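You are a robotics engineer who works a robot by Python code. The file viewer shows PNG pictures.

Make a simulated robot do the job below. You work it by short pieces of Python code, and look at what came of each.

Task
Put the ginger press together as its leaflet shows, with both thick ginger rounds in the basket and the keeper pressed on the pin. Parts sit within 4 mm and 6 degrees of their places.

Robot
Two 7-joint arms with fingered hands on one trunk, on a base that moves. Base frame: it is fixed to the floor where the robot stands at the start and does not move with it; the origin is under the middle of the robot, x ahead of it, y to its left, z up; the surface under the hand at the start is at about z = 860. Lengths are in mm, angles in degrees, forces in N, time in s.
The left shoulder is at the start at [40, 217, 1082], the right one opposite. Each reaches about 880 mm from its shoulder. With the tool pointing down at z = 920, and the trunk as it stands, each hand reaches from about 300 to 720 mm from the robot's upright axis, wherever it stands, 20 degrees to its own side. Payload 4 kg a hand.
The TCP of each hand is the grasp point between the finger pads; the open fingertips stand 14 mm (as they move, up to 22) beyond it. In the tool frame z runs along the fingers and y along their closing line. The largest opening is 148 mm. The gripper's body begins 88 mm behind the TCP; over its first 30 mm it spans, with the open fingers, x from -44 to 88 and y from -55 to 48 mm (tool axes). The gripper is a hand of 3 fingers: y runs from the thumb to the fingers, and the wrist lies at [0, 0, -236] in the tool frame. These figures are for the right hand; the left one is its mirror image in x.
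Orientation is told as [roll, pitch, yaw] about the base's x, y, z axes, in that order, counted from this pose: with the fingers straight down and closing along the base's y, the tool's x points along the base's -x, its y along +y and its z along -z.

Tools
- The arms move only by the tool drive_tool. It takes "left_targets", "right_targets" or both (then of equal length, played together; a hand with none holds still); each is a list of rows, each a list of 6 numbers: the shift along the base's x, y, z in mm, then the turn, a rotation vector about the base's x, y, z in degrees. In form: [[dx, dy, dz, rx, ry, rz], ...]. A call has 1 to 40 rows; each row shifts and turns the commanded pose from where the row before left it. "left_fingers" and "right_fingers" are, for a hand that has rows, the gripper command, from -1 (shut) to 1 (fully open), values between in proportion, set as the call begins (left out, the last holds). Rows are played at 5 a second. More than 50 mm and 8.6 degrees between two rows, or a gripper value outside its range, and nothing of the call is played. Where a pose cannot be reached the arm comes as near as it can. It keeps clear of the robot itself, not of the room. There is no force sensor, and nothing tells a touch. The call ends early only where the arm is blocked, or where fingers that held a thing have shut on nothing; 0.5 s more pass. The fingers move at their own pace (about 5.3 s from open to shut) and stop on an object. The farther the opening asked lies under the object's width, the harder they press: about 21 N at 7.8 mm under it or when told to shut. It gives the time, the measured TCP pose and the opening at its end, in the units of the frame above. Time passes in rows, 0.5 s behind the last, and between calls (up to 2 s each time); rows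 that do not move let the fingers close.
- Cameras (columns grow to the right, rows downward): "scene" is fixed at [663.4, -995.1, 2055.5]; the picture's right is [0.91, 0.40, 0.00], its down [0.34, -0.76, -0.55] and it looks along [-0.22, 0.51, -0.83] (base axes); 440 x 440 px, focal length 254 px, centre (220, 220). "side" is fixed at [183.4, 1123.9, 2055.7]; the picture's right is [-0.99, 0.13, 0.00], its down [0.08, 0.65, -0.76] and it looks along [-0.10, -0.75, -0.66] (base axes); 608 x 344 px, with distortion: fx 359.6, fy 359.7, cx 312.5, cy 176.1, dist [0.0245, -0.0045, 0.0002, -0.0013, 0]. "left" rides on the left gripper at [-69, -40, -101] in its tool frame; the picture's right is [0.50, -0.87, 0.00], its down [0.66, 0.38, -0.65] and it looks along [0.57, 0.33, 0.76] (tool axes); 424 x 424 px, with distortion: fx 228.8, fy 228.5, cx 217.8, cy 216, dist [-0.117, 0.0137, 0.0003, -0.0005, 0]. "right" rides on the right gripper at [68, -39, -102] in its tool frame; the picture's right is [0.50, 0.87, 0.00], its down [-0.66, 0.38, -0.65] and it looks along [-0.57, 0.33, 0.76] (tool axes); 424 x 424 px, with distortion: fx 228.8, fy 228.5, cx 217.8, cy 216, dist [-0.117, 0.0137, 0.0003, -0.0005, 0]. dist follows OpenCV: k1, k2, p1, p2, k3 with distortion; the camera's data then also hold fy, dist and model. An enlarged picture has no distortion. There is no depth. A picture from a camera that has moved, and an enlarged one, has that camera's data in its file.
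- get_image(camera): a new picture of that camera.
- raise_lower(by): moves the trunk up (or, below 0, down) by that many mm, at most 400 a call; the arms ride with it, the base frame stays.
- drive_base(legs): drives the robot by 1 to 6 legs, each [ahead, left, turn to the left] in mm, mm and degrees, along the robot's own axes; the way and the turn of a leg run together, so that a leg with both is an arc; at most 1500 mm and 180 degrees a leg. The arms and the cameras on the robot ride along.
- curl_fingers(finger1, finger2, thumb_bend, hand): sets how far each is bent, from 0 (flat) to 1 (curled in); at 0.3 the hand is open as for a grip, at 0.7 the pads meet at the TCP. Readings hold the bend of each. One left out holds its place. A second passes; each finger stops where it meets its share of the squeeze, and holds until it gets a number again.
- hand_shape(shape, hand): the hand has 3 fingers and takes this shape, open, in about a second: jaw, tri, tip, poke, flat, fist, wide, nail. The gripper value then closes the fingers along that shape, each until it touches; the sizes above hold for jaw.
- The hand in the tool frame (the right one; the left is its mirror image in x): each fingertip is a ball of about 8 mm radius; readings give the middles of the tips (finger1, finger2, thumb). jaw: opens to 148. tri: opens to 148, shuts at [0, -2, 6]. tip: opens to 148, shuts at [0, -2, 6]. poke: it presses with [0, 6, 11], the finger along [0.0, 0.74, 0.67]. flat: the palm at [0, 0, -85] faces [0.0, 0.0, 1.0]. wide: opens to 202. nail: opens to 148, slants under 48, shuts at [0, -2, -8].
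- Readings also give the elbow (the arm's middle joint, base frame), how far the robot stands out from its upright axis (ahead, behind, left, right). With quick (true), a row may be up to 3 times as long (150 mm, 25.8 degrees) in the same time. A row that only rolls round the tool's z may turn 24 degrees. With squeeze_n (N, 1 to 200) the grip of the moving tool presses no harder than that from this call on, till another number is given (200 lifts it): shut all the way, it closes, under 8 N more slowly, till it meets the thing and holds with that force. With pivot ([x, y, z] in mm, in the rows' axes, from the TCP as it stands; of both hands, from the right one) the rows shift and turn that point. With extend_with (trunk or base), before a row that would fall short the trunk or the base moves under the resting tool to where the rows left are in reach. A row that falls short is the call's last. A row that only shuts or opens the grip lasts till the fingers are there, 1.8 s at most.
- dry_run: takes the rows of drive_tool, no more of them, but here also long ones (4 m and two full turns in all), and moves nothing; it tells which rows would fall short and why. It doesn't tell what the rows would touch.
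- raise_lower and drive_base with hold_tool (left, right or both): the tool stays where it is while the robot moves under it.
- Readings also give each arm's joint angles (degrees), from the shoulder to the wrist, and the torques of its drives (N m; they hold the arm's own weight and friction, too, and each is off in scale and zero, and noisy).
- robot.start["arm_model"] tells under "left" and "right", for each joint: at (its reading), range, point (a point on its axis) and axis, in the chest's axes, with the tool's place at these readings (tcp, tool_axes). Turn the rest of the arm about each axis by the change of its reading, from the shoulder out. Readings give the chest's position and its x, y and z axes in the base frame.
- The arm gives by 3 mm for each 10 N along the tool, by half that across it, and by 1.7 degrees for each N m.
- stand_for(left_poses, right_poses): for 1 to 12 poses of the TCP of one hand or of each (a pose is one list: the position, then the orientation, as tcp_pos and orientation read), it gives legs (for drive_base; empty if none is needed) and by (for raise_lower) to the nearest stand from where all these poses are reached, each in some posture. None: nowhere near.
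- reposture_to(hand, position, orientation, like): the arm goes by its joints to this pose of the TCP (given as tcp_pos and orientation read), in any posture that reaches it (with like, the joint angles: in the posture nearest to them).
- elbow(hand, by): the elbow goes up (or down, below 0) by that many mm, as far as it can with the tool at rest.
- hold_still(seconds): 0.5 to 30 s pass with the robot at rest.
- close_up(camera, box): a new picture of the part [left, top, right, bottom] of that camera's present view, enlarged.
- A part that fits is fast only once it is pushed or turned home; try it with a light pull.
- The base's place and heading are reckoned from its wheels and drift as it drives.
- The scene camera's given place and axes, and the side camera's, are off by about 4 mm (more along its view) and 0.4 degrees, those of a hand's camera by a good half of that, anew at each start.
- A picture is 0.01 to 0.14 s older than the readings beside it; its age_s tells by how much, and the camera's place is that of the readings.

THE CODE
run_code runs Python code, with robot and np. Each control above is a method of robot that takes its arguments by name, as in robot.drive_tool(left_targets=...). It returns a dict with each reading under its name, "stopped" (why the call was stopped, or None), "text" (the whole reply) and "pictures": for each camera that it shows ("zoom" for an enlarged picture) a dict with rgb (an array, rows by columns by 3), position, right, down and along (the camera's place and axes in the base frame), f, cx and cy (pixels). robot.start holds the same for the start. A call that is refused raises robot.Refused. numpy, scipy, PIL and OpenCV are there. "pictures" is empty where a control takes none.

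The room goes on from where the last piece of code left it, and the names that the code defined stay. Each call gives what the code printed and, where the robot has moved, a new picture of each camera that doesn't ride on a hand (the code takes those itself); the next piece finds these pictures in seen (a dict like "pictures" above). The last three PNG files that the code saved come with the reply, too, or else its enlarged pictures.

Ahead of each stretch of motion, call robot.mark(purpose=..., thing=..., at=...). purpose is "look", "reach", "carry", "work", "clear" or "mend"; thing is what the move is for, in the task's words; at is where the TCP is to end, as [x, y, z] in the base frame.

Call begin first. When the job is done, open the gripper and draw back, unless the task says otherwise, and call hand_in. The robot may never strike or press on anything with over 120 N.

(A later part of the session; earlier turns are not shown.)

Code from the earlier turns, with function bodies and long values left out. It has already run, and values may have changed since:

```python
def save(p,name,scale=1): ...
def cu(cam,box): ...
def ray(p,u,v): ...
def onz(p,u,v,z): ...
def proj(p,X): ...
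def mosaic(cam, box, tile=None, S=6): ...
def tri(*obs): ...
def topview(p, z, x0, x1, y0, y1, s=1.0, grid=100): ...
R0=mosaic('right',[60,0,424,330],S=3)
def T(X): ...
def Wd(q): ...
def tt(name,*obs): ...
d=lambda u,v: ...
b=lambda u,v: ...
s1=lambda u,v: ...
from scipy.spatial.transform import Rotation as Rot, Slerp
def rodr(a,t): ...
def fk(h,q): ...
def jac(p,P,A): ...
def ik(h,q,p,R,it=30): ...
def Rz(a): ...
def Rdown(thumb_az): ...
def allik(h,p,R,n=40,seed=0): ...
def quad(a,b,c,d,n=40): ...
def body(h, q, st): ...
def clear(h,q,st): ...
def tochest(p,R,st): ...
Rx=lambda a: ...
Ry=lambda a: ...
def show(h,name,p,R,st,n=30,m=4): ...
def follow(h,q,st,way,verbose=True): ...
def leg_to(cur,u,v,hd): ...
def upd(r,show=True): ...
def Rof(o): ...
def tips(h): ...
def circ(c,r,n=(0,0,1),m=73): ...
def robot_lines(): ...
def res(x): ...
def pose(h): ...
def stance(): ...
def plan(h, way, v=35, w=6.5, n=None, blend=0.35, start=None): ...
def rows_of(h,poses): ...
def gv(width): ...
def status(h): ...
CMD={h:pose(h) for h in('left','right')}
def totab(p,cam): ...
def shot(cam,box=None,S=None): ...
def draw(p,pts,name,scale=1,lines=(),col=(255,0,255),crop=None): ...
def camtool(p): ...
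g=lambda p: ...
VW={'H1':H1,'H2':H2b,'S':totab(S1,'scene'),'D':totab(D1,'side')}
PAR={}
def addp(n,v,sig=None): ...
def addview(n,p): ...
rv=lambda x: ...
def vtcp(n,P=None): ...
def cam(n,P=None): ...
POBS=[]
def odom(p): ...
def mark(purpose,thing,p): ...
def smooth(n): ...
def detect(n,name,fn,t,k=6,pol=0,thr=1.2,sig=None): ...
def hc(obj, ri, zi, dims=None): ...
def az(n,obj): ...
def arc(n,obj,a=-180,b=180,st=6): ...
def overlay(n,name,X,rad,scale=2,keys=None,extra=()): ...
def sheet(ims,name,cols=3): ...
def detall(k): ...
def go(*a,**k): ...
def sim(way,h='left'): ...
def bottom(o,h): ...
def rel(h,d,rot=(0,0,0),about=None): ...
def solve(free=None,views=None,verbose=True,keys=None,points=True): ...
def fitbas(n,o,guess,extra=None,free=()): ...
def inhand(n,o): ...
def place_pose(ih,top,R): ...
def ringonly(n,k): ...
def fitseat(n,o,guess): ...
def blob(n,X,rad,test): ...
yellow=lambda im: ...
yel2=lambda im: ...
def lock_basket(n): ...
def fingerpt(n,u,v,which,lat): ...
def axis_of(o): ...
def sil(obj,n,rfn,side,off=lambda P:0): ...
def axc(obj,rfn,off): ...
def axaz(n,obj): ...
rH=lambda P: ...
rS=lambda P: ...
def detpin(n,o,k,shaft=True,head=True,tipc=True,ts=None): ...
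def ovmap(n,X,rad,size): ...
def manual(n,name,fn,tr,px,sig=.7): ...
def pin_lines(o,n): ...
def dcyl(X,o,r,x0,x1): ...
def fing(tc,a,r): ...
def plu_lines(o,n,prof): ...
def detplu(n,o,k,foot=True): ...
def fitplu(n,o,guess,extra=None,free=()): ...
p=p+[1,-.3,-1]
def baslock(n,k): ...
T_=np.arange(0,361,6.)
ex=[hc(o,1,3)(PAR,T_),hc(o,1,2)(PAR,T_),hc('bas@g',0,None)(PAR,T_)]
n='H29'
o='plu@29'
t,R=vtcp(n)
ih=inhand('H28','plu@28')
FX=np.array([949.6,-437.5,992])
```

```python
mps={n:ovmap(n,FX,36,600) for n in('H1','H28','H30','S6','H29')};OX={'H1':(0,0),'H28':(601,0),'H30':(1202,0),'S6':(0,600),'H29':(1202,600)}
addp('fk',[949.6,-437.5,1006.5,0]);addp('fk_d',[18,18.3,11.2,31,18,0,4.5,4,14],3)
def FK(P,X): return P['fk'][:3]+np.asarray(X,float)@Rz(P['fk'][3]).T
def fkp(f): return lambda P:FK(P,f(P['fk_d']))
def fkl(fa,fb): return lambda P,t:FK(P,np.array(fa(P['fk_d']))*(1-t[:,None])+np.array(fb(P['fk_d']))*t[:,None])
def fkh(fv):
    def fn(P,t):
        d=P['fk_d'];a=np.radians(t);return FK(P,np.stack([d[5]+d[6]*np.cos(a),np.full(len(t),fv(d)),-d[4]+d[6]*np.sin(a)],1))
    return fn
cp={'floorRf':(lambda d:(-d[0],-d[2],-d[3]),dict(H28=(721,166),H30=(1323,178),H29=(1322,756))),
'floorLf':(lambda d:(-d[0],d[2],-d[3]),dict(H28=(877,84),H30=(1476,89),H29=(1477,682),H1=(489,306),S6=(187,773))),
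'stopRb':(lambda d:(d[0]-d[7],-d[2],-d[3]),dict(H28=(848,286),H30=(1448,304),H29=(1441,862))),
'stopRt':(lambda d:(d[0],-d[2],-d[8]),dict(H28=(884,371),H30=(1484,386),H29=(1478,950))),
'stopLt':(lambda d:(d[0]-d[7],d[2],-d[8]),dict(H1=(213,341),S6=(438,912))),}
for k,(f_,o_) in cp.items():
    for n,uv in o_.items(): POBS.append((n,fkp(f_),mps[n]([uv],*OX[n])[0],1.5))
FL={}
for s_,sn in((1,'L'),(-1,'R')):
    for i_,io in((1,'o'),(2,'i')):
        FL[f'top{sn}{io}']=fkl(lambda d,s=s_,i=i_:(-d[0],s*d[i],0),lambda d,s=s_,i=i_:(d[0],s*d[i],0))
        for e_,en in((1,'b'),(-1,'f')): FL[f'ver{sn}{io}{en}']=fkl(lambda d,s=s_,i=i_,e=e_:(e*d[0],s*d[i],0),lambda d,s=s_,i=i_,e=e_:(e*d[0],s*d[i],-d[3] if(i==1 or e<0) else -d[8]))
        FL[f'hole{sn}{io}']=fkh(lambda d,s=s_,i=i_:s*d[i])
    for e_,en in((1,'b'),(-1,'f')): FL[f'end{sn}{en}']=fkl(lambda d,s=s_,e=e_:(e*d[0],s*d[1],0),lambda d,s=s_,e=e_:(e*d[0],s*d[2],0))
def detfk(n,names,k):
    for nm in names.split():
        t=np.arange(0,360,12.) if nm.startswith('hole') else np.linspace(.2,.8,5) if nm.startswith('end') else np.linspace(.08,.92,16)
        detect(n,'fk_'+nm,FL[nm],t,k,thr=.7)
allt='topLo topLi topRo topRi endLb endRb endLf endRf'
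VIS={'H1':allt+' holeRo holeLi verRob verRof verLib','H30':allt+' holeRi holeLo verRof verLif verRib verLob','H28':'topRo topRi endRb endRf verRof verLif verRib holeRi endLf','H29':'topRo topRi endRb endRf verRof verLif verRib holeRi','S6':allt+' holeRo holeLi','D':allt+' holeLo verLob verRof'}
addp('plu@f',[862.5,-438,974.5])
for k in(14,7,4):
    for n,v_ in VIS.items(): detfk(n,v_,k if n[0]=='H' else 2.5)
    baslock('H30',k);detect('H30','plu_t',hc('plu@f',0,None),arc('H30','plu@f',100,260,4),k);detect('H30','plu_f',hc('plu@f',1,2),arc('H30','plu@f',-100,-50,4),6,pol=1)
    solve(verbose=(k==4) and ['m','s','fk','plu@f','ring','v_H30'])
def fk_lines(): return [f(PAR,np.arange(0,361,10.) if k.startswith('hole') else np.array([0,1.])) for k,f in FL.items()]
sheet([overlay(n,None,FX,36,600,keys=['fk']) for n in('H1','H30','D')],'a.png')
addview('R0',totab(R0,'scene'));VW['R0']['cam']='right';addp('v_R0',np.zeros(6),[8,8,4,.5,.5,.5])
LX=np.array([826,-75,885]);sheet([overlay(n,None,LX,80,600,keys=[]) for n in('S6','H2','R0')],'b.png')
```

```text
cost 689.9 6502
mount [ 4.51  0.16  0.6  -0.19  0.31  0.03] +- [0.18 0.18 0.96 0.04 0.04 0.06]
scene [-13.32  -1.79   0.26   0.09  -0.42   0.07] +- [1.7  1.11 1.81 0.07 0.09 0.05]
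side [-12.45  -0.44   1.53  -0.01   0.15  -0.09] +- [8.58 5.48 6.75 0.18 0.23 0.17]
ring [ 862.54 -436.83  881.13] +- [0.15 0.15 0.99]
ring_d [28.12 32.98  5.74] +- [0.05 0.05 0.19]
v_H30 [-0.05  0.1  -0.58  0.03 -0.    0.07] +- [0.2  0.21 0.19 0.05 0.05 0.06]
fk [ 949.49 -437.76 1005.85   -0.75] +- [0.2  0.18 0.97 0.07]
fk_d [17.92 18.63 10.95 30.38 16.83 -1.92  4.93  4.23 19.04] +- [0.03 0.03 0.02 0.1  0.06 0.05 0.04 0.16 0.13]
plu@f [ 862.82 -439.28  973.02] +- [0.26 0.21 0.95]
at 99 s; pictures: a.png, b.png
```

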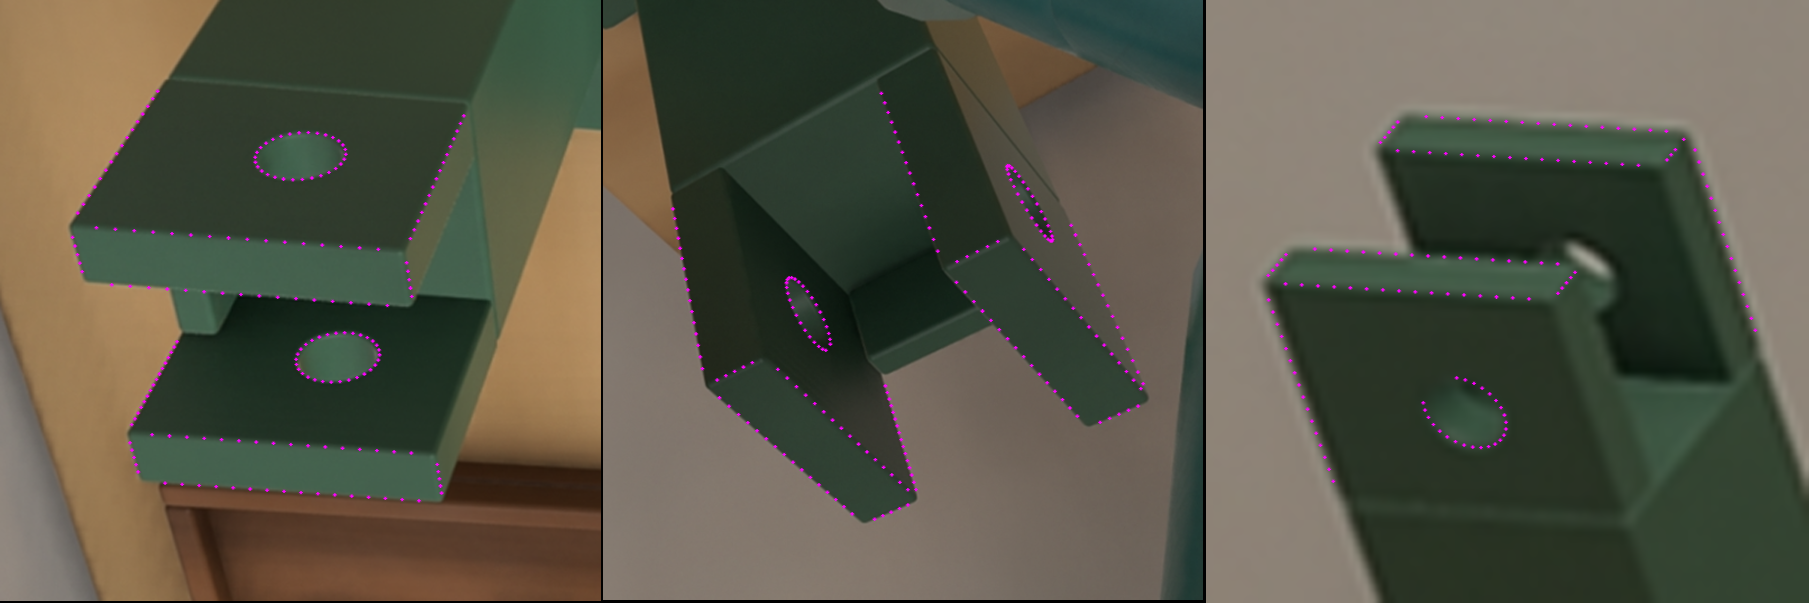

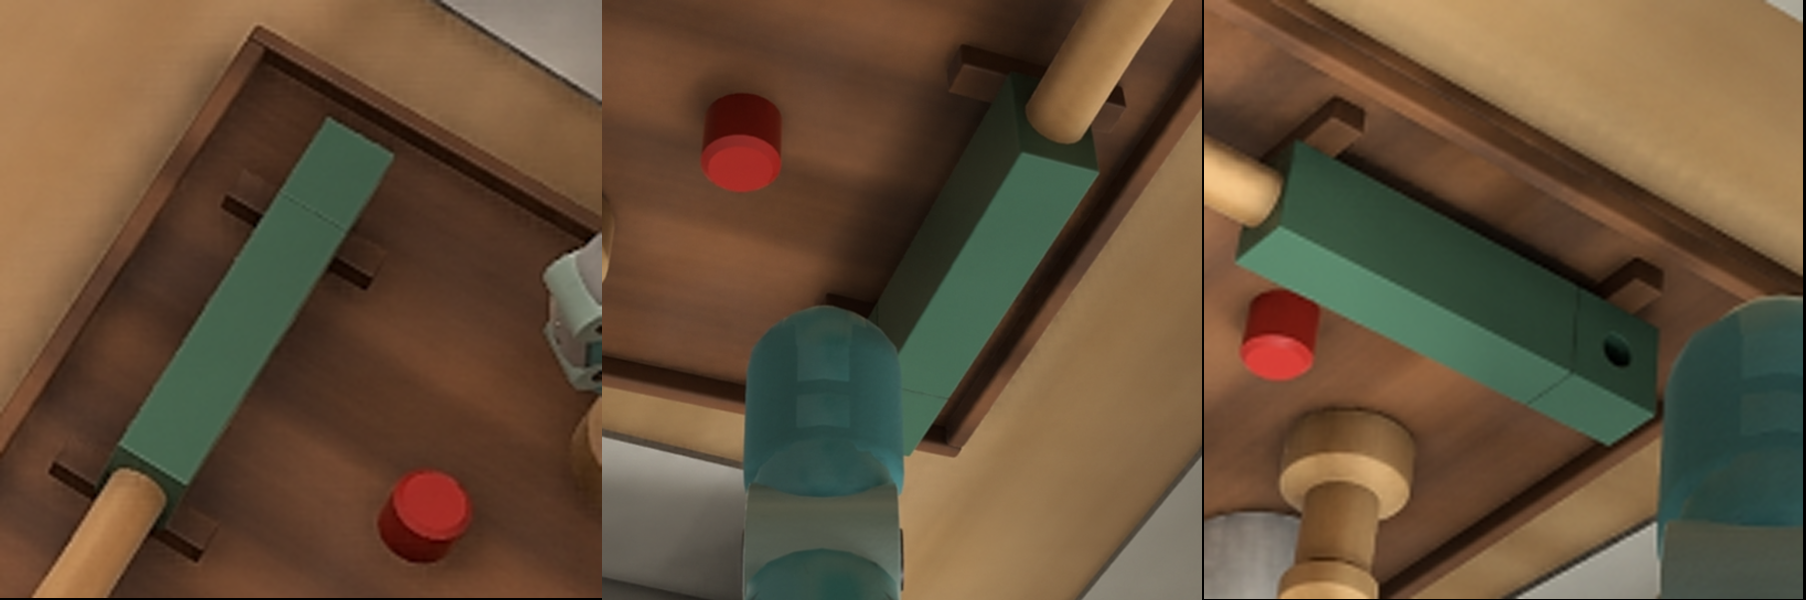

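```python
mps={n:ovmap(n,LX,80,600) for n in('S6','H2','R0')};OX={'S6':(0,0),'H2':(602,0),'R0':(1204,0)}
addp('lev',[826,-20,902,90,0,0],[50,50,50,9,.2,.2]);addp('lev_d',[10,122,26,15,13,4.8,30],5)
def LR(o): return Rz(o[3])@Ry(-o[4])@Rx(o[5])
def LV(P,obj,X): o=P[obj];return o[:3]+np.asarray(X,float)@LR(o).T
def lvp(obj,f): return lambda P:LV(P,obj,f(P['lev_d']))
def lvl(obj,fa,fb): return lambda P,t:LV(P,obj,np.array(fa(P['lev_d']))*(1-t[:,None])+np.array(fb(P['lev_d']))*t[:,None])
def lvh(obj,s):
    def fn(P,t):
        d=P['lev_d'];a=np.radians(t);return LV(P,obj,np.stack([-d[3]+d[5]*np.cos(a),np.full(len(t),s*d[0]),-d[4]+d[5]*np.sin(a)],1))
    return fn
def LL(obj):
    o={}
    for s_,sn in((1,'L'),(-1,'R')):
        o['top'+sn]=lvl(obj,lambda d,s=s_:(0,s*d[0],0),lambda d,s=s_:(-d[1],s*d[0],0));o['bot'+sn]=lvl(obj,lambda d,s=s_:(0,s*d[0],-d[2]),lambda d,s=s_:(-d[1],s*d[0],-d[2]))
        o['vE'+sn]=lvl(obj,lambda d,s=s_:(0,s*d[0],0),lambda d,s=s_:(0,s*d[0],-d[2]));o['vH'+sn]=lvl(obj,lambda d,s=s_:(-d[1],s*d[0],0),lambda d,s=s_:(-d[1],s*d[0],-d[2]));o['hole'+sn]=lvh(obj,s_)
    o['endE']=lvl(obj,lambda d:(0,d[0],0),lambda d:(0,-d[0],0));o['endH']=lvl(obj,lambda d:(-d[1],d[0],0),lambda d:(-d[1],-d[0],0));o['seam']=lvl(obj,lambda d:(-d[6],d[0],0),lambda d:(-d[6],-d[0],0))
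    return o
cp=[(lambda d:(0,d[0],0),dict(S6=(330,117),R0=(1655,411))),(lambda d:(0,-d[0],0),dict(S6=(393,153),R0=(1609,445))),
(lambda d:(-d[1],d[0],0),dict(S6=(120,443),H2=(1098,171),R0=(1281,225))),(lambda d:(-d[1],-d[0],0),dict(S6=(186,484),H2=(1022,151),R0=(1235,262))),
(lambda d:(-d[1],d[0],-d[2]),dict(R0=(1297,141))),(lambda d:(-d[1],-d[0],-d[2]),dict(H2=(1012,70))),(lambda d:(0,d[0],-d[2]),dict(R0=(1658,328))),
(lambda d:(-d[6],d[0],0),dict(S6=(281,194),H2=(949,398),R0=(1573,371))),(lambda d:(-d[6],-d[0],0),dict(S6=(344,232),R0=(1527,404))),(lambda d:(-d[3],d[0],-d[4]),dict(R0=(1617,349)))]
for f_,o_ in cp:
    for n,uv in o_.items(): POBS.append((n,lvp('lev',f_),mps[n]([uv],*OX[n])[0],1.))
for k,uv in[('cup',(315,924)),('bas',(251,877)),('g1',(261,802)),('g2',(140,822)),('p_tofu',(427,697))]: POBS.append(('R0',(lambda P,k=k:P[k][:3]),np.array(uv)+.5,1.5))
solve(free=['lev','lev_d','v_R0'])
def lev_lines(obj): return [f(PAR,np.arange(0,361,10.) if k.startswith('hole') else np.array([0,1.])) for k,f in LL(obj).items()]
sheet([overlay(n,None,LX,80,600,keys=[],extra=lev_lines('lev')) for n in('S6','H2','R0')],'b.png')
print('handle end',tri((cam('H2'),882/.6,606/.6),(cam('S'),505/2,546/2),(cam('H1'),897,1093)))
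for a,b_ in((120,30),(60,-30),(0,-90)):
    sim([((850,-330,1015),Rdown((80+a)/2)),((826,-100,965),Rdown(a)),((826,-100,895),Rdown(a)),((830,-110,990),Rdown(a)),((850,-300,1050),Rdown(b_+20)),((885,-437,1045),Rdown(b_)),((885,-437,996),Rdown(b_))]);print()
```

```text
cost 9.0 86
v_R0 [-8.59 -5.65 -1.09  0.12  0.14  0.24] +- [2.61 3.36 2.93 0.28 0.24 0.23]
lev [816.54 -30.9  901.47  90.44   0.01   0.03] +- [0.33 0.7  0.54 0.19 0.17 0.19]
lev_d [  9.55 120.94  27.41  14.26  13.85   4.8   28.81] +- [0.14 0.64 0.42 1.26 1.26 5.   0.64]
handle end (array([ 817.5, -258.6,  883.7]), [0.5, 0.4, 0.4])
0          [  85   99  -99  110 -122   92  148] elbow [ 754.  -76. 1314.] 132 tofu tofu 133 err 0.0
1          [  86  127 -112  107 -117   77  143] elbow [ 626.   54. 1320.] 60 tofu tofu 60 err 0.0
2          [  94  124 -127  101 -119   68  146] elbow [ 641.   43. 1283.] 52 tofu tofu 52 err 0.0
3          [  83  127 -106  108 -116   80  143] elbow [ 629.   52. 1331.] 52 tofu tofu 52 err 0.0
4          [  71  104  -82  112 -118   94   94] elbow [ 737.  -50. 1340.] 53 tofu tofu 151 err 0.0
5          [  73   82  -77   95 -126  105   74] elbow [ 793. -174. 1299.] 129 wall tofu 135 err 0.0
6          [  67   81  -78   93 -123   94   78] elbow [ 793. -179. 1287.] 128 tofu tofu 128 err 0.0

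0          [  86   99  -99  110 -122   92  118] elbow [ 754.  -75. 1314.] 132 tofu tofu 133 err 0.0
1          [  82  127 -111  107 -114   74   84] elbow [ 631.   51. 1331.] 97 tofu tofu 98 err 0.0
2          [  91  123 -127  101 -116   64   88] elbow [ 648.   39. 1294.] 59 tofu tofu 59 err 0.0
3          [  80  127 -106  108 -114   77   84] elbow [ 633.   49. 1342.] 73 tofu tofu 96 err 0.0
4          [  68  105  -80  112 -117   93   34] elbow [ 737.  -51. 1345.] 103 tofu tofu 156 err 0.0
5          [  69   82  -73   95 -126  105   14] elbow [ 792. -174. 1297.] 91 wall tofu 133 err 0.0
6          [  63   81  -75   93 -124   95   18] elbow [ 793. -179. 1284.] 91 wall tofu 126 err 0.0

0          [  86   99  -99  110 -122   92   88] elbow [ 754.  -75. 1314.] 131 tofu tofu 133 err 0.0
1          [  79  126 -111  107 -112   70   26] elbow [ 635.   48. 1342.] 55 leaf tofu 102 err 0.0
2          [  88  121 -127  101 -114   61   30] elbow [ 655.   35. 1305.] 46 leaf tofu 65 err 0.0
3          [  77  126 -105  108 -111   74   25] elbow [ 636.   46. 1353.] 50 leaf tofu 112 err 0.0
4          [  64  105  -77  112 -116   91  -25] elbow [ 737.  -53. 1350.] 80 leaf tofu 160 err 0.0
5          [  66   82  -69   95 -127  106  -47] elbow [ 792. -174. 1294.] 91 wall tofu 131 err 0.0
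6          [  60   80  -71   93 -125   96  -43] elbow [ 792. -178. 1281.] 91 wall tofu 124 err 0.0
at 99 s; pictures: b.png
```

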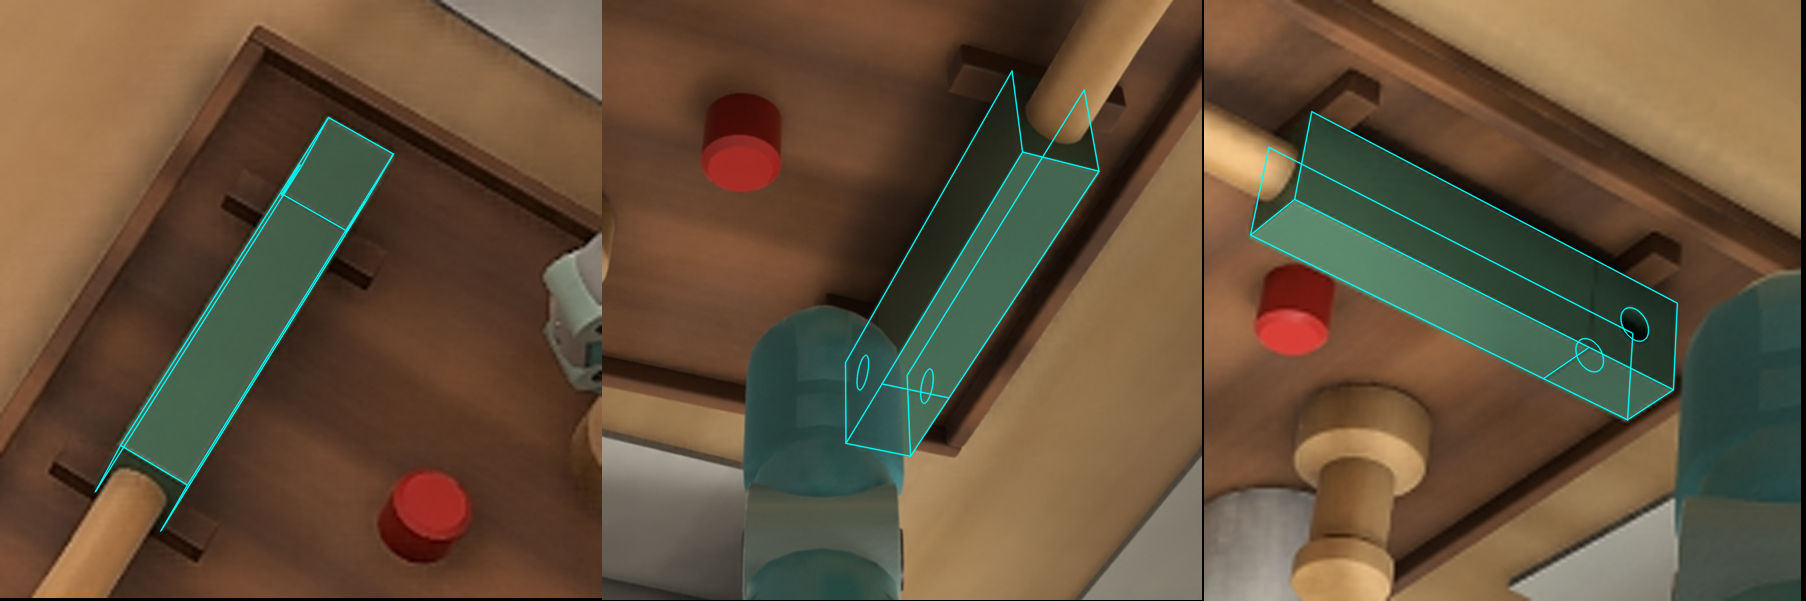

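```python
RL=Rdown(60.4)
mark('reach','lever',(823,-101,897))
go('left',[((850,-330,1015),Rdown(72)),((823.5,-102,975),RL),((823.5,-102,924),RL)],width=52,v=32)
addview('H31',shot('left',[0,0,424,360],6))
draw(cam('H31'),[],'a.png',.5,lev_lines('lev'),(0,255,255))
```

```text
left t 102.5 tcp [ 819.9 -101.3  925.2] off [-3.6  0.7  1.2] [ 0.41  0.11 -0.38] w 52.7 tips [[-28.7, 17.4, 6.3], [29.6, 16.7, 5.4], [0.7, -34.9, 6.3]] 
   q [89.0, 125.8, -120.3, 104.9, -117.9, 70.7, 86.1] elbow [ 630.   48. 1304.] tau [-5.96, 0.02, 4.36, 0.67, 0.08, 0.04, -0.01] chest [164.0, -355.4, 1315.6] base [158.9, -355.5, -75.1]
at 102 s; pictures: scene, side, a.png
```

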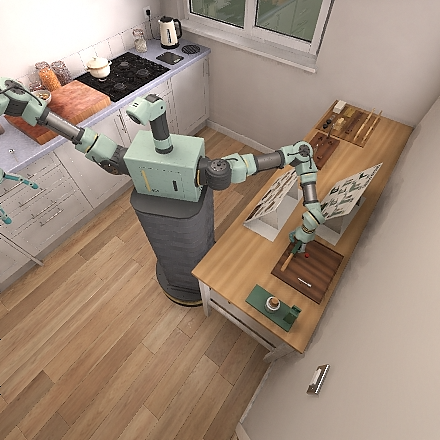

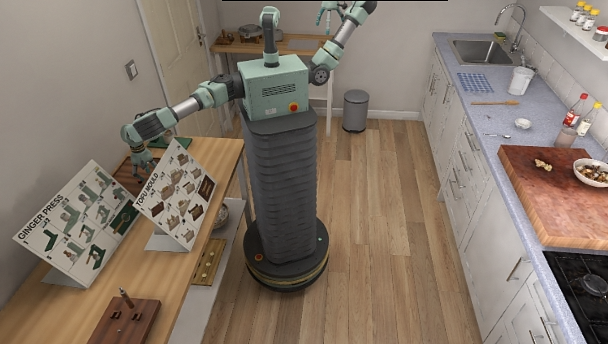

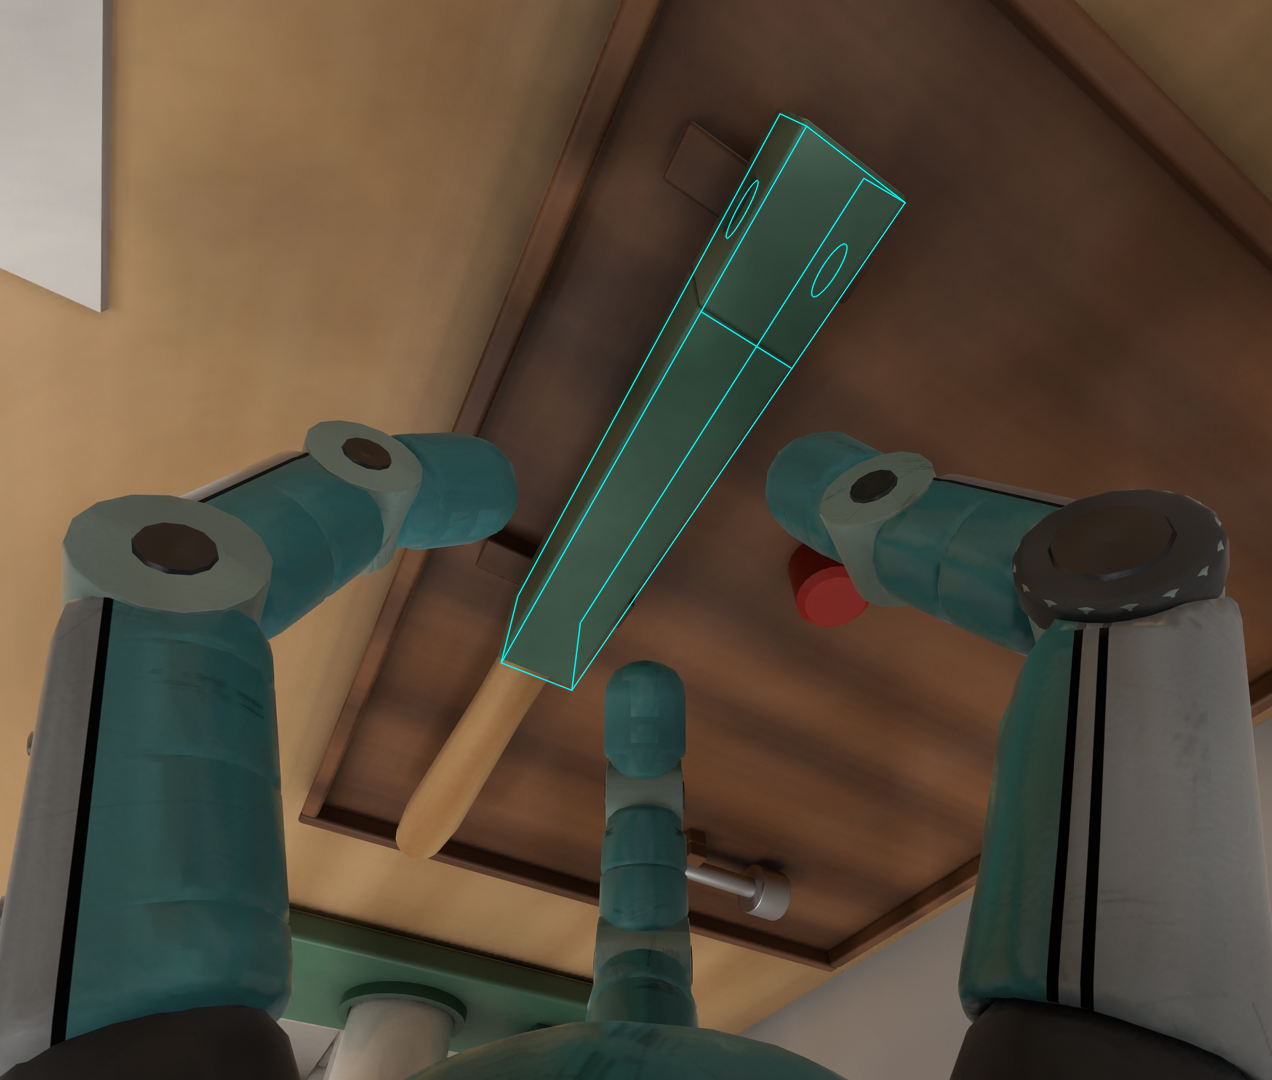

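```python
def detlv(n,obj,names,k,tr={}):
    F=LL(obj)
    for nm in names.split():
        t=tr.get(nm,np.arange(0,360,12.) if nm.startswith('hole') else np.linspace(.03,.97,40) if nm[:3] in('top','bot') else np.linspace(.15,.85,10))
        detect(n,'lv_'+nm,F[nm],t,k,thr=.6)
for k in(14,7,4):
    detlv('H31','lev','topL topR endE endH botL holeL',k);detlv('H2','lev','topL topR endH botR',min(k,6),dict(topR=np.linspace(.5,.97,20),botR=np.linspace(.5,.97,20)));detlv('S6','lev','topL topR endE endH',2.5)
    detect('H31','kee_t',hc('kee',0,2),arc('H31','kee',130,230),k)
    solve(free=['lev','lev_d','v_H31','v_R0'],verbose=(k==4))
t,R=vtcp('H31');cen=LV(PAR,'lev',[-70,0,0]);print(t,cen)
d=np.r_[cen[0]+5.6-t[0],0,0]
go('left',[rel('left',d+[0,0,-5]),rel('left',d+[0,0,897-t[2]-.8])],v=12)
addview('H32',shot('left',[0,0,424,360],6))
go('left',width=0,hold=1,squeeze_n=200)
mark('carry','lever',(892,-443,998))
go('left',[rel('left',[0,0,30])],v=12)
addview('H33',shot('left',[0,0,424,360],6))
sheet([draw(cam(n),[],None,.36,lev_lines('lev') if n=='H32' else [],(0,255,255)) for n in('H32','H33')],'a.png')
```

```text
cost 60.1 474
v_R0 [-11.1   -5.26  -1.03   0.1    0.06   0.18] +- [2.28 3.11 2.79 0.26 0.23 0.22]
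lev [816.49 -29.8  900.75  90.27  -0.02   0.21] +- [0.11 0.17 0.2  0.07 0.11 0.1 ]
lev_d [  9.85 121.38  27.89  14.52  13.35   3.98  29.13] +- [0.03 0.18 0.17 0.09 0.25 0.08 0.38]
v_H31 [ 0.17  0.36  0.45  0.05 -0.11  0.16] +- [0.12 0.18 0.21 0.11 0.09 0.08]
[ 818.97580066 -100.34106762  925.27099592] [816.81630169 -99.79583567 900.77185872]
left t 103.8 tcp [ 823.9 -101.6  896.6] off [-3.1  0.4  1.7] [ 0.41  0.11 -0.38] w 52.7 tips [[-28.7, 17.4, 6.3], [29.6, 16.7, 5.4], [0.7, -34.9, 6.3]] 
   q [92.7, 123.6, -126.8, 101.2, -117.7, 66.6, 87.2] elbow [ 645.   42. 1295.] tau [-5.72, -0.75, 3.93, 0.09, 0.02, 0.02, 0.04] chest [164.2, -355.5, 1315.6] base [158.9, -355.5, -75.1]
left t 107.2 tcp [ 825.2 -102.3  896.5] off [-1.7 -0.3  1.6] [ 0.41  0.11 -0.48] w 19.8 tips [[-22.2, 10.9, 4.5], [6.0, -2.0, 4.7], [0.2, -11.1, 2.6]] 
   q [92.8, 123.4, -126.9, 101.1, -117.7, 66.6, 87.2] elbow [ 641.   40. 1289.] tau [-6.74, -0.33, 4.9, 0.02, 0.07, -0.03, 0.06] chest [164.3, -355.3, 1315.6] base [158.9, -355.5, -75.1]
left t 109.1 tcp [ 826.8 -101.4  926.2] off [-0.2  0.6  1.3] [ 0.05  0.09 -0.28] w 19.2 tips [[-21.5, 11.4, 4.8], [5.4, -0.6, 4.1], [0.2, -11.1, 2.6]] 
   q [88.9, 125.2, -119.6, 103.9, -117.0, 71.0, 85.1] elbow [ 632.   45. 1304.] tau [-5.44, 0.09, 5.07, 0.68, 0.22, -0.09, -0.01] chest [165.6, -354.8, 1314.7] base [158.9, -355.5, -75.1]
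at 109 s; pictures: scene, side, a.png
```

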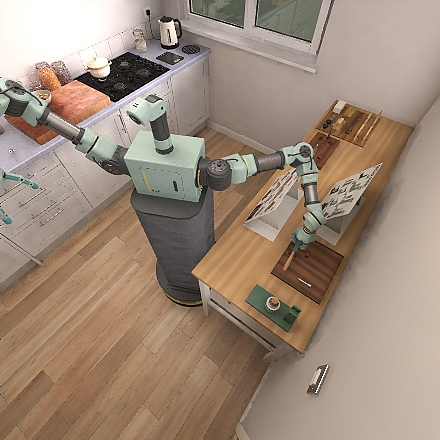

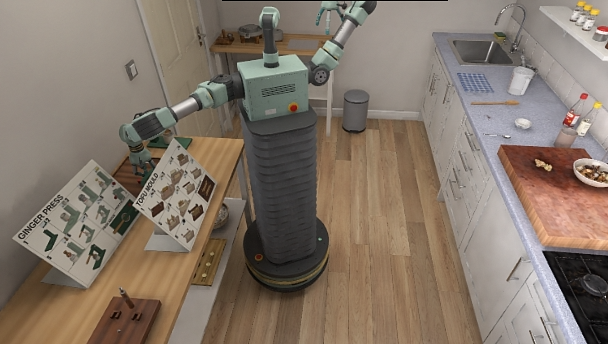

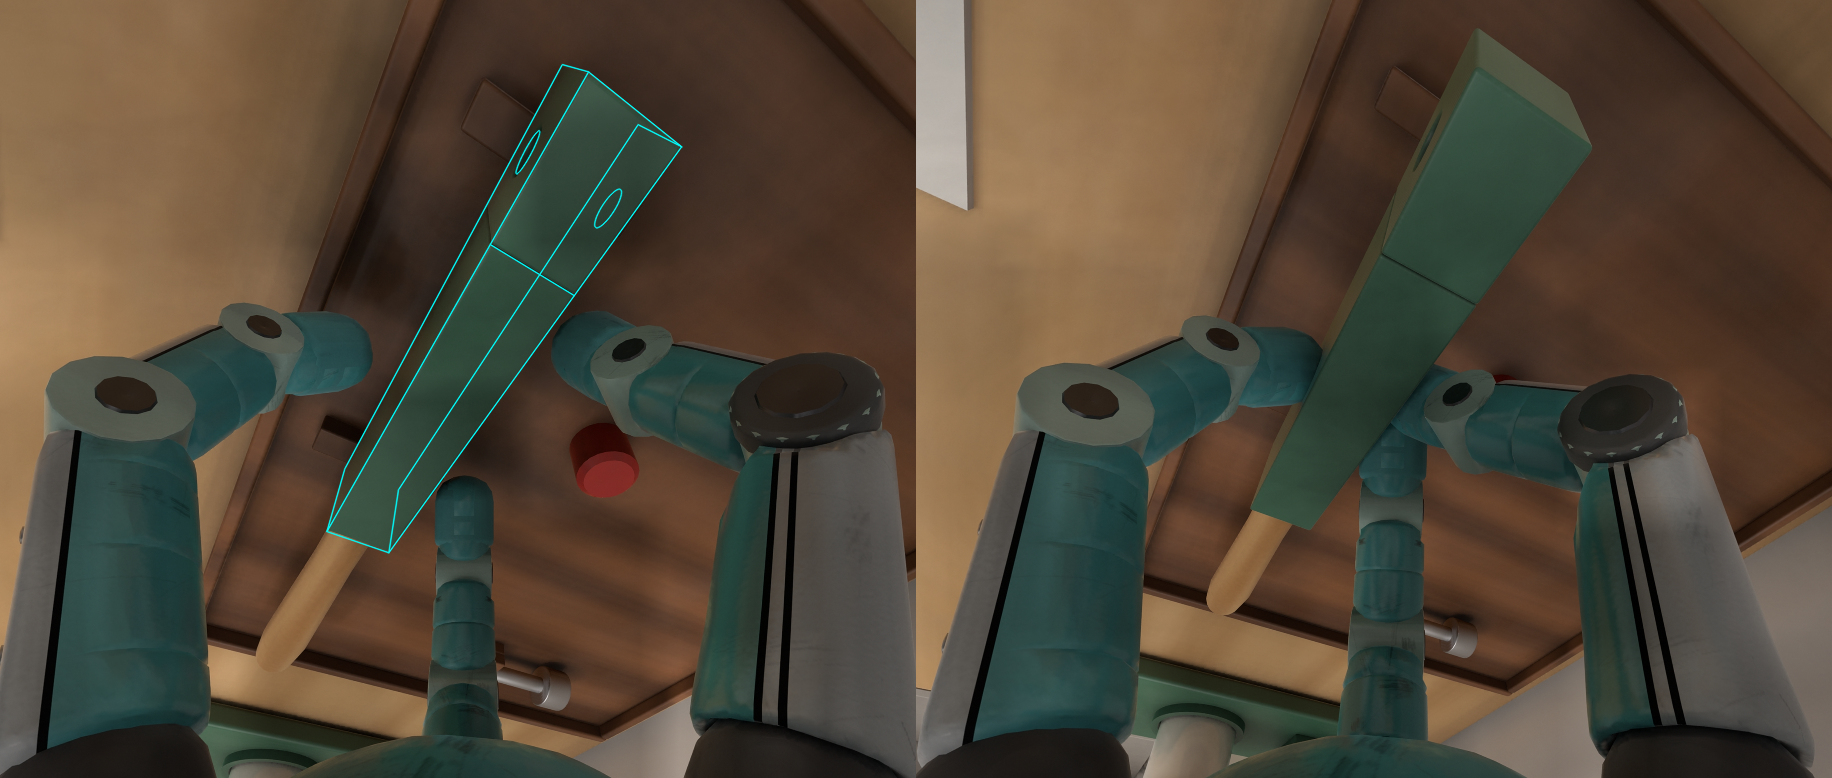

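```python
def fitlev(n,o,guess,pts=(),names='topL topR endE endH seam',extra=None,free=(),ks=(14,7,4),tr={}):
    addp(o,guess,[30,30,30,20,20,20])
    for f_,uv in pts: POBS.append((n,lvp(o,f_),np.array(uv),3))
    if pts: solve(free=[o],views=[n],verbose=False)
    for k in ks:
        detlv(n,o,names,k,tr)
        if extra: extra(n,k)
        solve(free=[o]+list(free),views=[n],verbose=(k==ks[-1]))
n='H33';o='lev@33';px=lambda u,v:((u-916)/.36,v/.36)
fitlev(n,o,PAR['lev']+[0,0,45,0,12,0],[(lambda d:(0,d[0],0),px(1478,68)),(lambda d:(0,-d[0],0),px(1592,147)),(lambda d:(0,d[0],-d[2]),px(1477,29)),(lambda d:(0,-d[0],-d[2]),px(1569,92)),(lambda d:(-d[1],d[0],0),px(1252,509)),(lambda d:(-d[1],-d[0],0),px(1311,529))])
print('handle end',LV(PAR,o,[-229,0,-13.7]),vtcp(n)[0])
addview('S8',shot('scene'));draw(cam('S8'),[],'a.png',1.5,lev_lines(o),(0,255,255),crop=[150,0,550,400])
```

```text
cost 41.9 131
lev@33 [813.04 -31.59 943.87  93.19  10.26  -1.69] +- [0.03 0.01 0.08 0.03 0.04 0.19]
handle end [ 825.83184179 -254.11633906  889.59035521] [ 826.46281803 -101.32084752  926.07504925]
at 109 s; pictures: a.png
```

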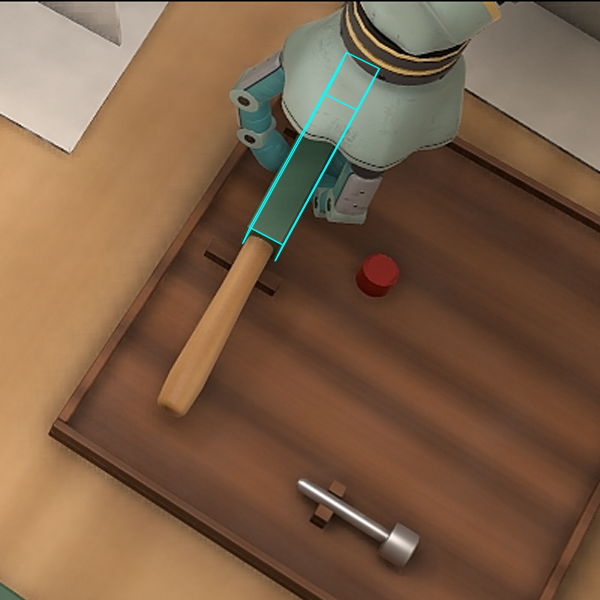

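```python
addview('H34',shot('left',[0,0,424,360],6))
fitlev('H34','lev@34',PAR['lev@33'])
def lev_inhand(n,o):
    t,R=vtcp(n);return R.T@(PAR[o][:3]-t),R.T@LR(PAR[o])
a,b_=lev_inhand('H33','lev@33'),lev_inhand('H34','lev@34');print(a[0],b_[0],Rot.from_matrix(a[1].T@b_[1]).as_rotvec(degrees=True))
```

```text
cost 20.8 118
lev@34 [813.06 -31.59 943.87  93.15  10.25  -1.84] +- [0.03 0.01 0.08 0.03 0.04 0.25]
[-46.43363898 -53.76162418 -17.69265636] [-46.41796155 -53.77377147 -17.687883  ] [-0.15428305  0.01182217 -0.03040624]
at 109 s; pictures: 1619_zoom.png, 1620_zoom.png, 1621_zoom.png
```

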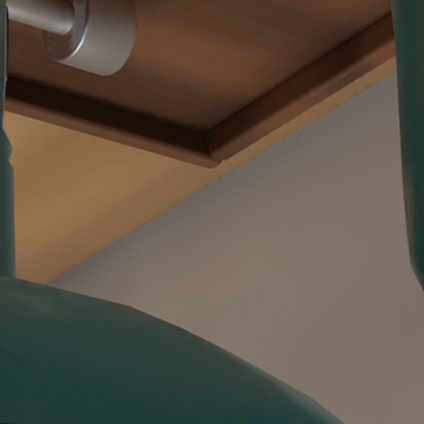

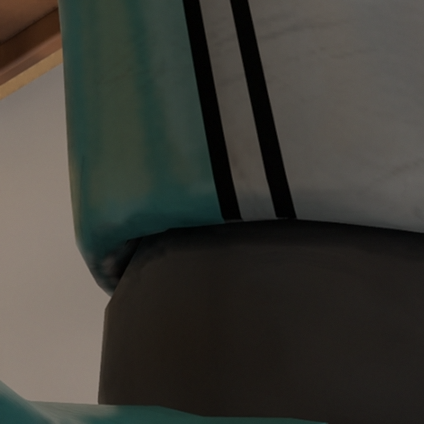

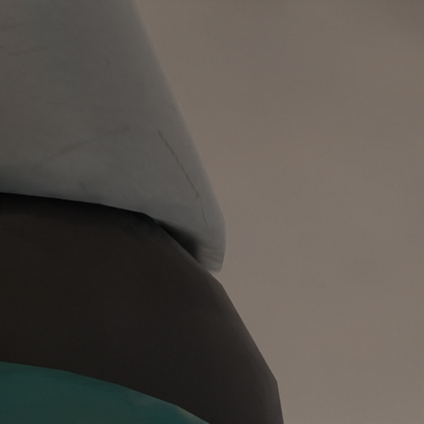

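```python
def lev_pose(ih,end,Rl):
    R=Rl@ih[1].T;return np.array(end,float)-R@ih[0],R
ihl=lev_inhand('H33','lev@33');d=PAR['fk_d'];dl=PAR['lev_d']
END=FK(PAR,[d[5]+dl[3],0,-d[3]+27.2]);RLf=Rz(PAR['fk'][3]);print(END)
pf,Rf=lev_pose(ihl,END+[-2,0,36],RLf);print(pf)
p0,R0_=CMD['left']
way=[(p0+[0,-5,70],Rot.from_matrix([R0_,Rz(93)@Rf]).mean().as_matrix()),((840,-210,1055),Rz(80)@Rf),((875,-380,1065),Rz(10)@Rf),(pf+[0,0,28],Rf),(pf,Rf)]
sim(way)
mark('carry','lever',pf-[0,0,36])
go('left',way,v=28,w=6.5)
addview('H35',shot('left',[0,0,424,360],6))
n='H35';o='lev@35'
def lev_guess(n,ih):
    t,R=vtcp(n);e=Rot.from_matrix(R@ih[1]).as_euler('ZYX',degrees=True);return np.r_[t+R@ih[0],e[0],-e[1],e[2]]
addp(o,lev_guess(n,ihl));draw(cam(n),[],'a.png',.5,lev_lines(o)+fk_lines(),(0,255,255))
```

```text
[ 962.08753635 -437.92279636 1002.67274819]
[ 887.55521572 -446.34377776 1033.42158755]
0          [  84  130 -106  107 -110   78   77] elbow [ 616.   64. 1329.] 85 tofu tofu 95 err 0.0
1          [  80  120  -92  109 -105   88   71] elbow [ 666.   29. 1339.] 100 tofu tofu 132 err 0.0
2          [  73   88  -76   91 -118  112    7] elbow [ 783. -136. 1310.] 87 wall tofu 133 err 0.0
3          [  76   76  -76   81 -124  118   -4] elbow [ 799. -207. 1295.] 67 wall tofu 140 err 0.0
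4          [  72   76  -76   80 -122  112   -2] elbow [ 799. -208. 1286.] 67 wall tofu 135 err 0.0
left t 115.0 tcp [ 887.4 -446.6 1033.4] off [-0.2 -0.2 -0. ] [-0.02  0.09 -0.12] w 18.4 tips [[-21.5, 11.4, 4.8], [5.5, -1.2, 4.9], [0.2, -9.8, 2.0]] 
   q [71.1, 77.0, -75.2, 81.5, -121.3, 111.3, -1.9] elbow [ 795. -205. 1292.] tau [15.93, 4.08, 5.98, 0.79, 0.45, 0.4, 0.04] chest [166.7, -359.0, 1318.8] base [158.9, -355.5, -75.1]
at 115 s; pictures: scene, side, a.png
```

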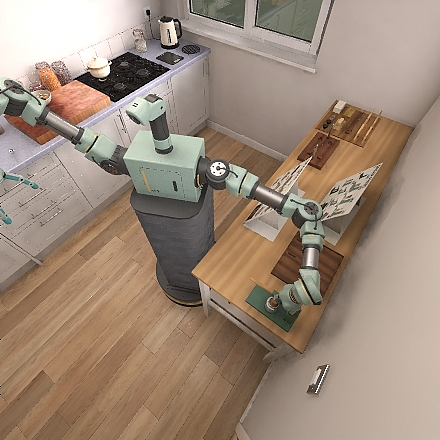

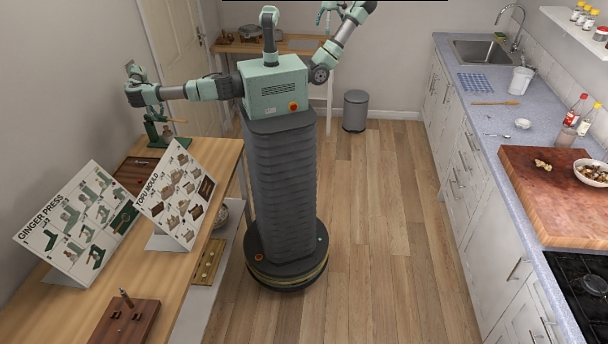

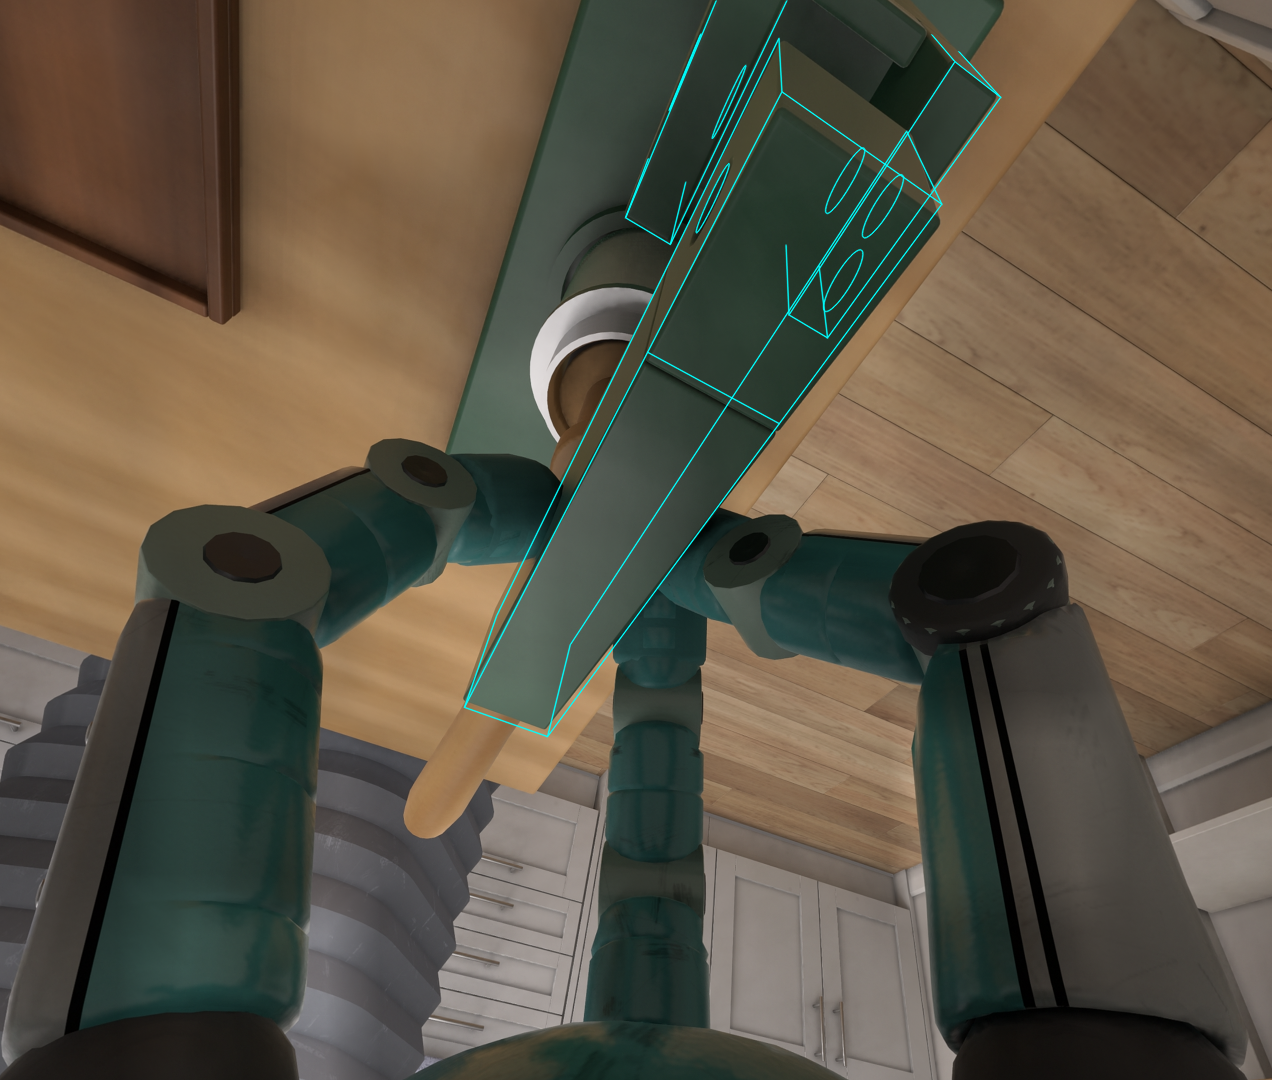

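```python
addview('S9',shot('scene'));addview('D9',shot('side',[120,100,221,157]))
def fklock(n,k):
    detfk(n,'topLo endLf endRb',min(k,8));detect(n,'fk_topRo',FL['topRo'],np.linspace(.7,.95,8),min(k,8));detect(n,'bas_f',hc('bas@g',2,3),np.arange(20,110,3.),min(k,8),pol=1)
px=lambda u,v:(u/.5,v/.5)
fitlev(n,o,PAR[o],[(lambda d:(0,d[0],0),px(781,108)),(lambda d:(0,-d[0],0),px(941,220)),(lambda d:(0,d[0],-d[2]),px(778,40)),(lambda d:(-d[1],d[0],0),px(468,701)),(lambda d:(-d[1],-d[0],0),px(547,729))],extra=fklock,free=['v_'+n])
sheet([overlay(m,None,PAR[o][:3]+[-50,0,-20],85,600,keys=[],extra=lev_lines(o)) for m in(n,'S9','D9')],'a.png');print(END)
```

```text
cost 53.9 204
v_H35 [-0.03 -0.44 -0.    0.18  0.04 -0.03] +- [0.02 0.06 0.06 0.05 0.04 0.03]
lev@35 [ 958.97 -438.62 1040.09   -1.42    1.78    1.43] +- [0.03 0.05 0.1  0.04 0.06 0.22]
[ 962.08753635 -437.92279636 1002.67274819]
at 115 s; pictures: a.png
```

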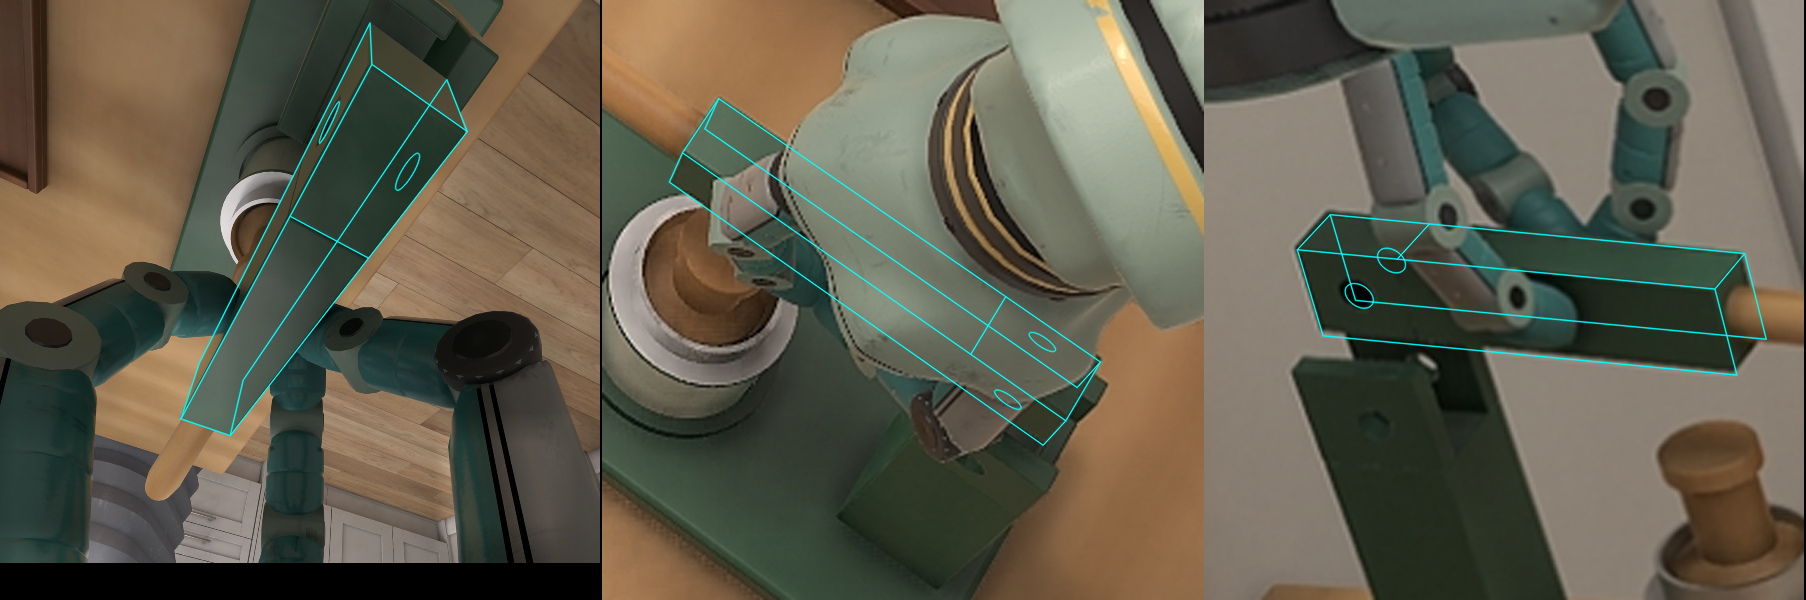

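```python
def lev_corr(o,end,ypr):
    Q=LR(np.r_[0,0,0,ypr])@LR(PAR[o]).T;return rel('left',np.array(end)-PAR[o][:3],Rot.from_matrix(Q).as_rotvec(degrees=True),PAR[o][:3])
p1,R1=lev_corr(o,[960.5,-437.9,1037],[-.75,.7,0])
go('left',poses=plan('left',[(p1,R1)],n=2)+[(p1-[0,0,z],R1) for z in(2,5,9,13,16,17.5)])
def lev_step(n,prev):
    addview(n,shot('left',[0,0,424,360],6));o='lev@'+n[1:]
    fitlev(n,o,lev_guess(n,lev_inhand(prev,'lev@'+prev[1:])),extra=fklock,free=['v_'+n],ks=(24,12,6,4));return o
n='H36';o=lev_step(n,'H35');addview('D10',shot('side',[120,100,221,157]))
sheet([overlay(n,None,PAR[o][:3]+[-30,0,-10],60,800),overlay('D10',None,PAR[o][:3]+[-50,0,-20],85,800,keys=[],extra=lev_lines(o))],'a.png');print(END)
```

```text
left t 117.0 tcp [ 888.2 -446.5 1015.3] off [-0.9  0.1  0.9] [ 0.13  0.16 -0.39] w 18.9 tips [[-21.5, 11.4, 4.8], [5.5, -1.2, 4.9], [0.2, -9.8, 2.0]] 
   q [67.8, 76.9, -74.4, 79.7, -117.6, 106.7, -1.6] elbow [ 794. -203. 1286.] tau [15.71, 5.25, 5.95, 0.86, 0.46, 0.43, -0.12] chest [166.7, -359.1, 1318.9] base [158.9, -355.5, -75.1]
cost 53.1 192
v_H36 [-0.05 -0.71 -0.43  0.33 -0.08  0.3 ] +- [0.01 0.05 0.06 0.04 0.04 0.03]
lev@36 [ 959.53 -437.86 1021.58   -1.09    1.35   -0.85] +- [0.03 0.04 0.09 0.04 0.05 0.23]
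[ 962.08753635 -437.92279636 1002.67274819]
at 117 s; pictures: scene, side, a.png
```

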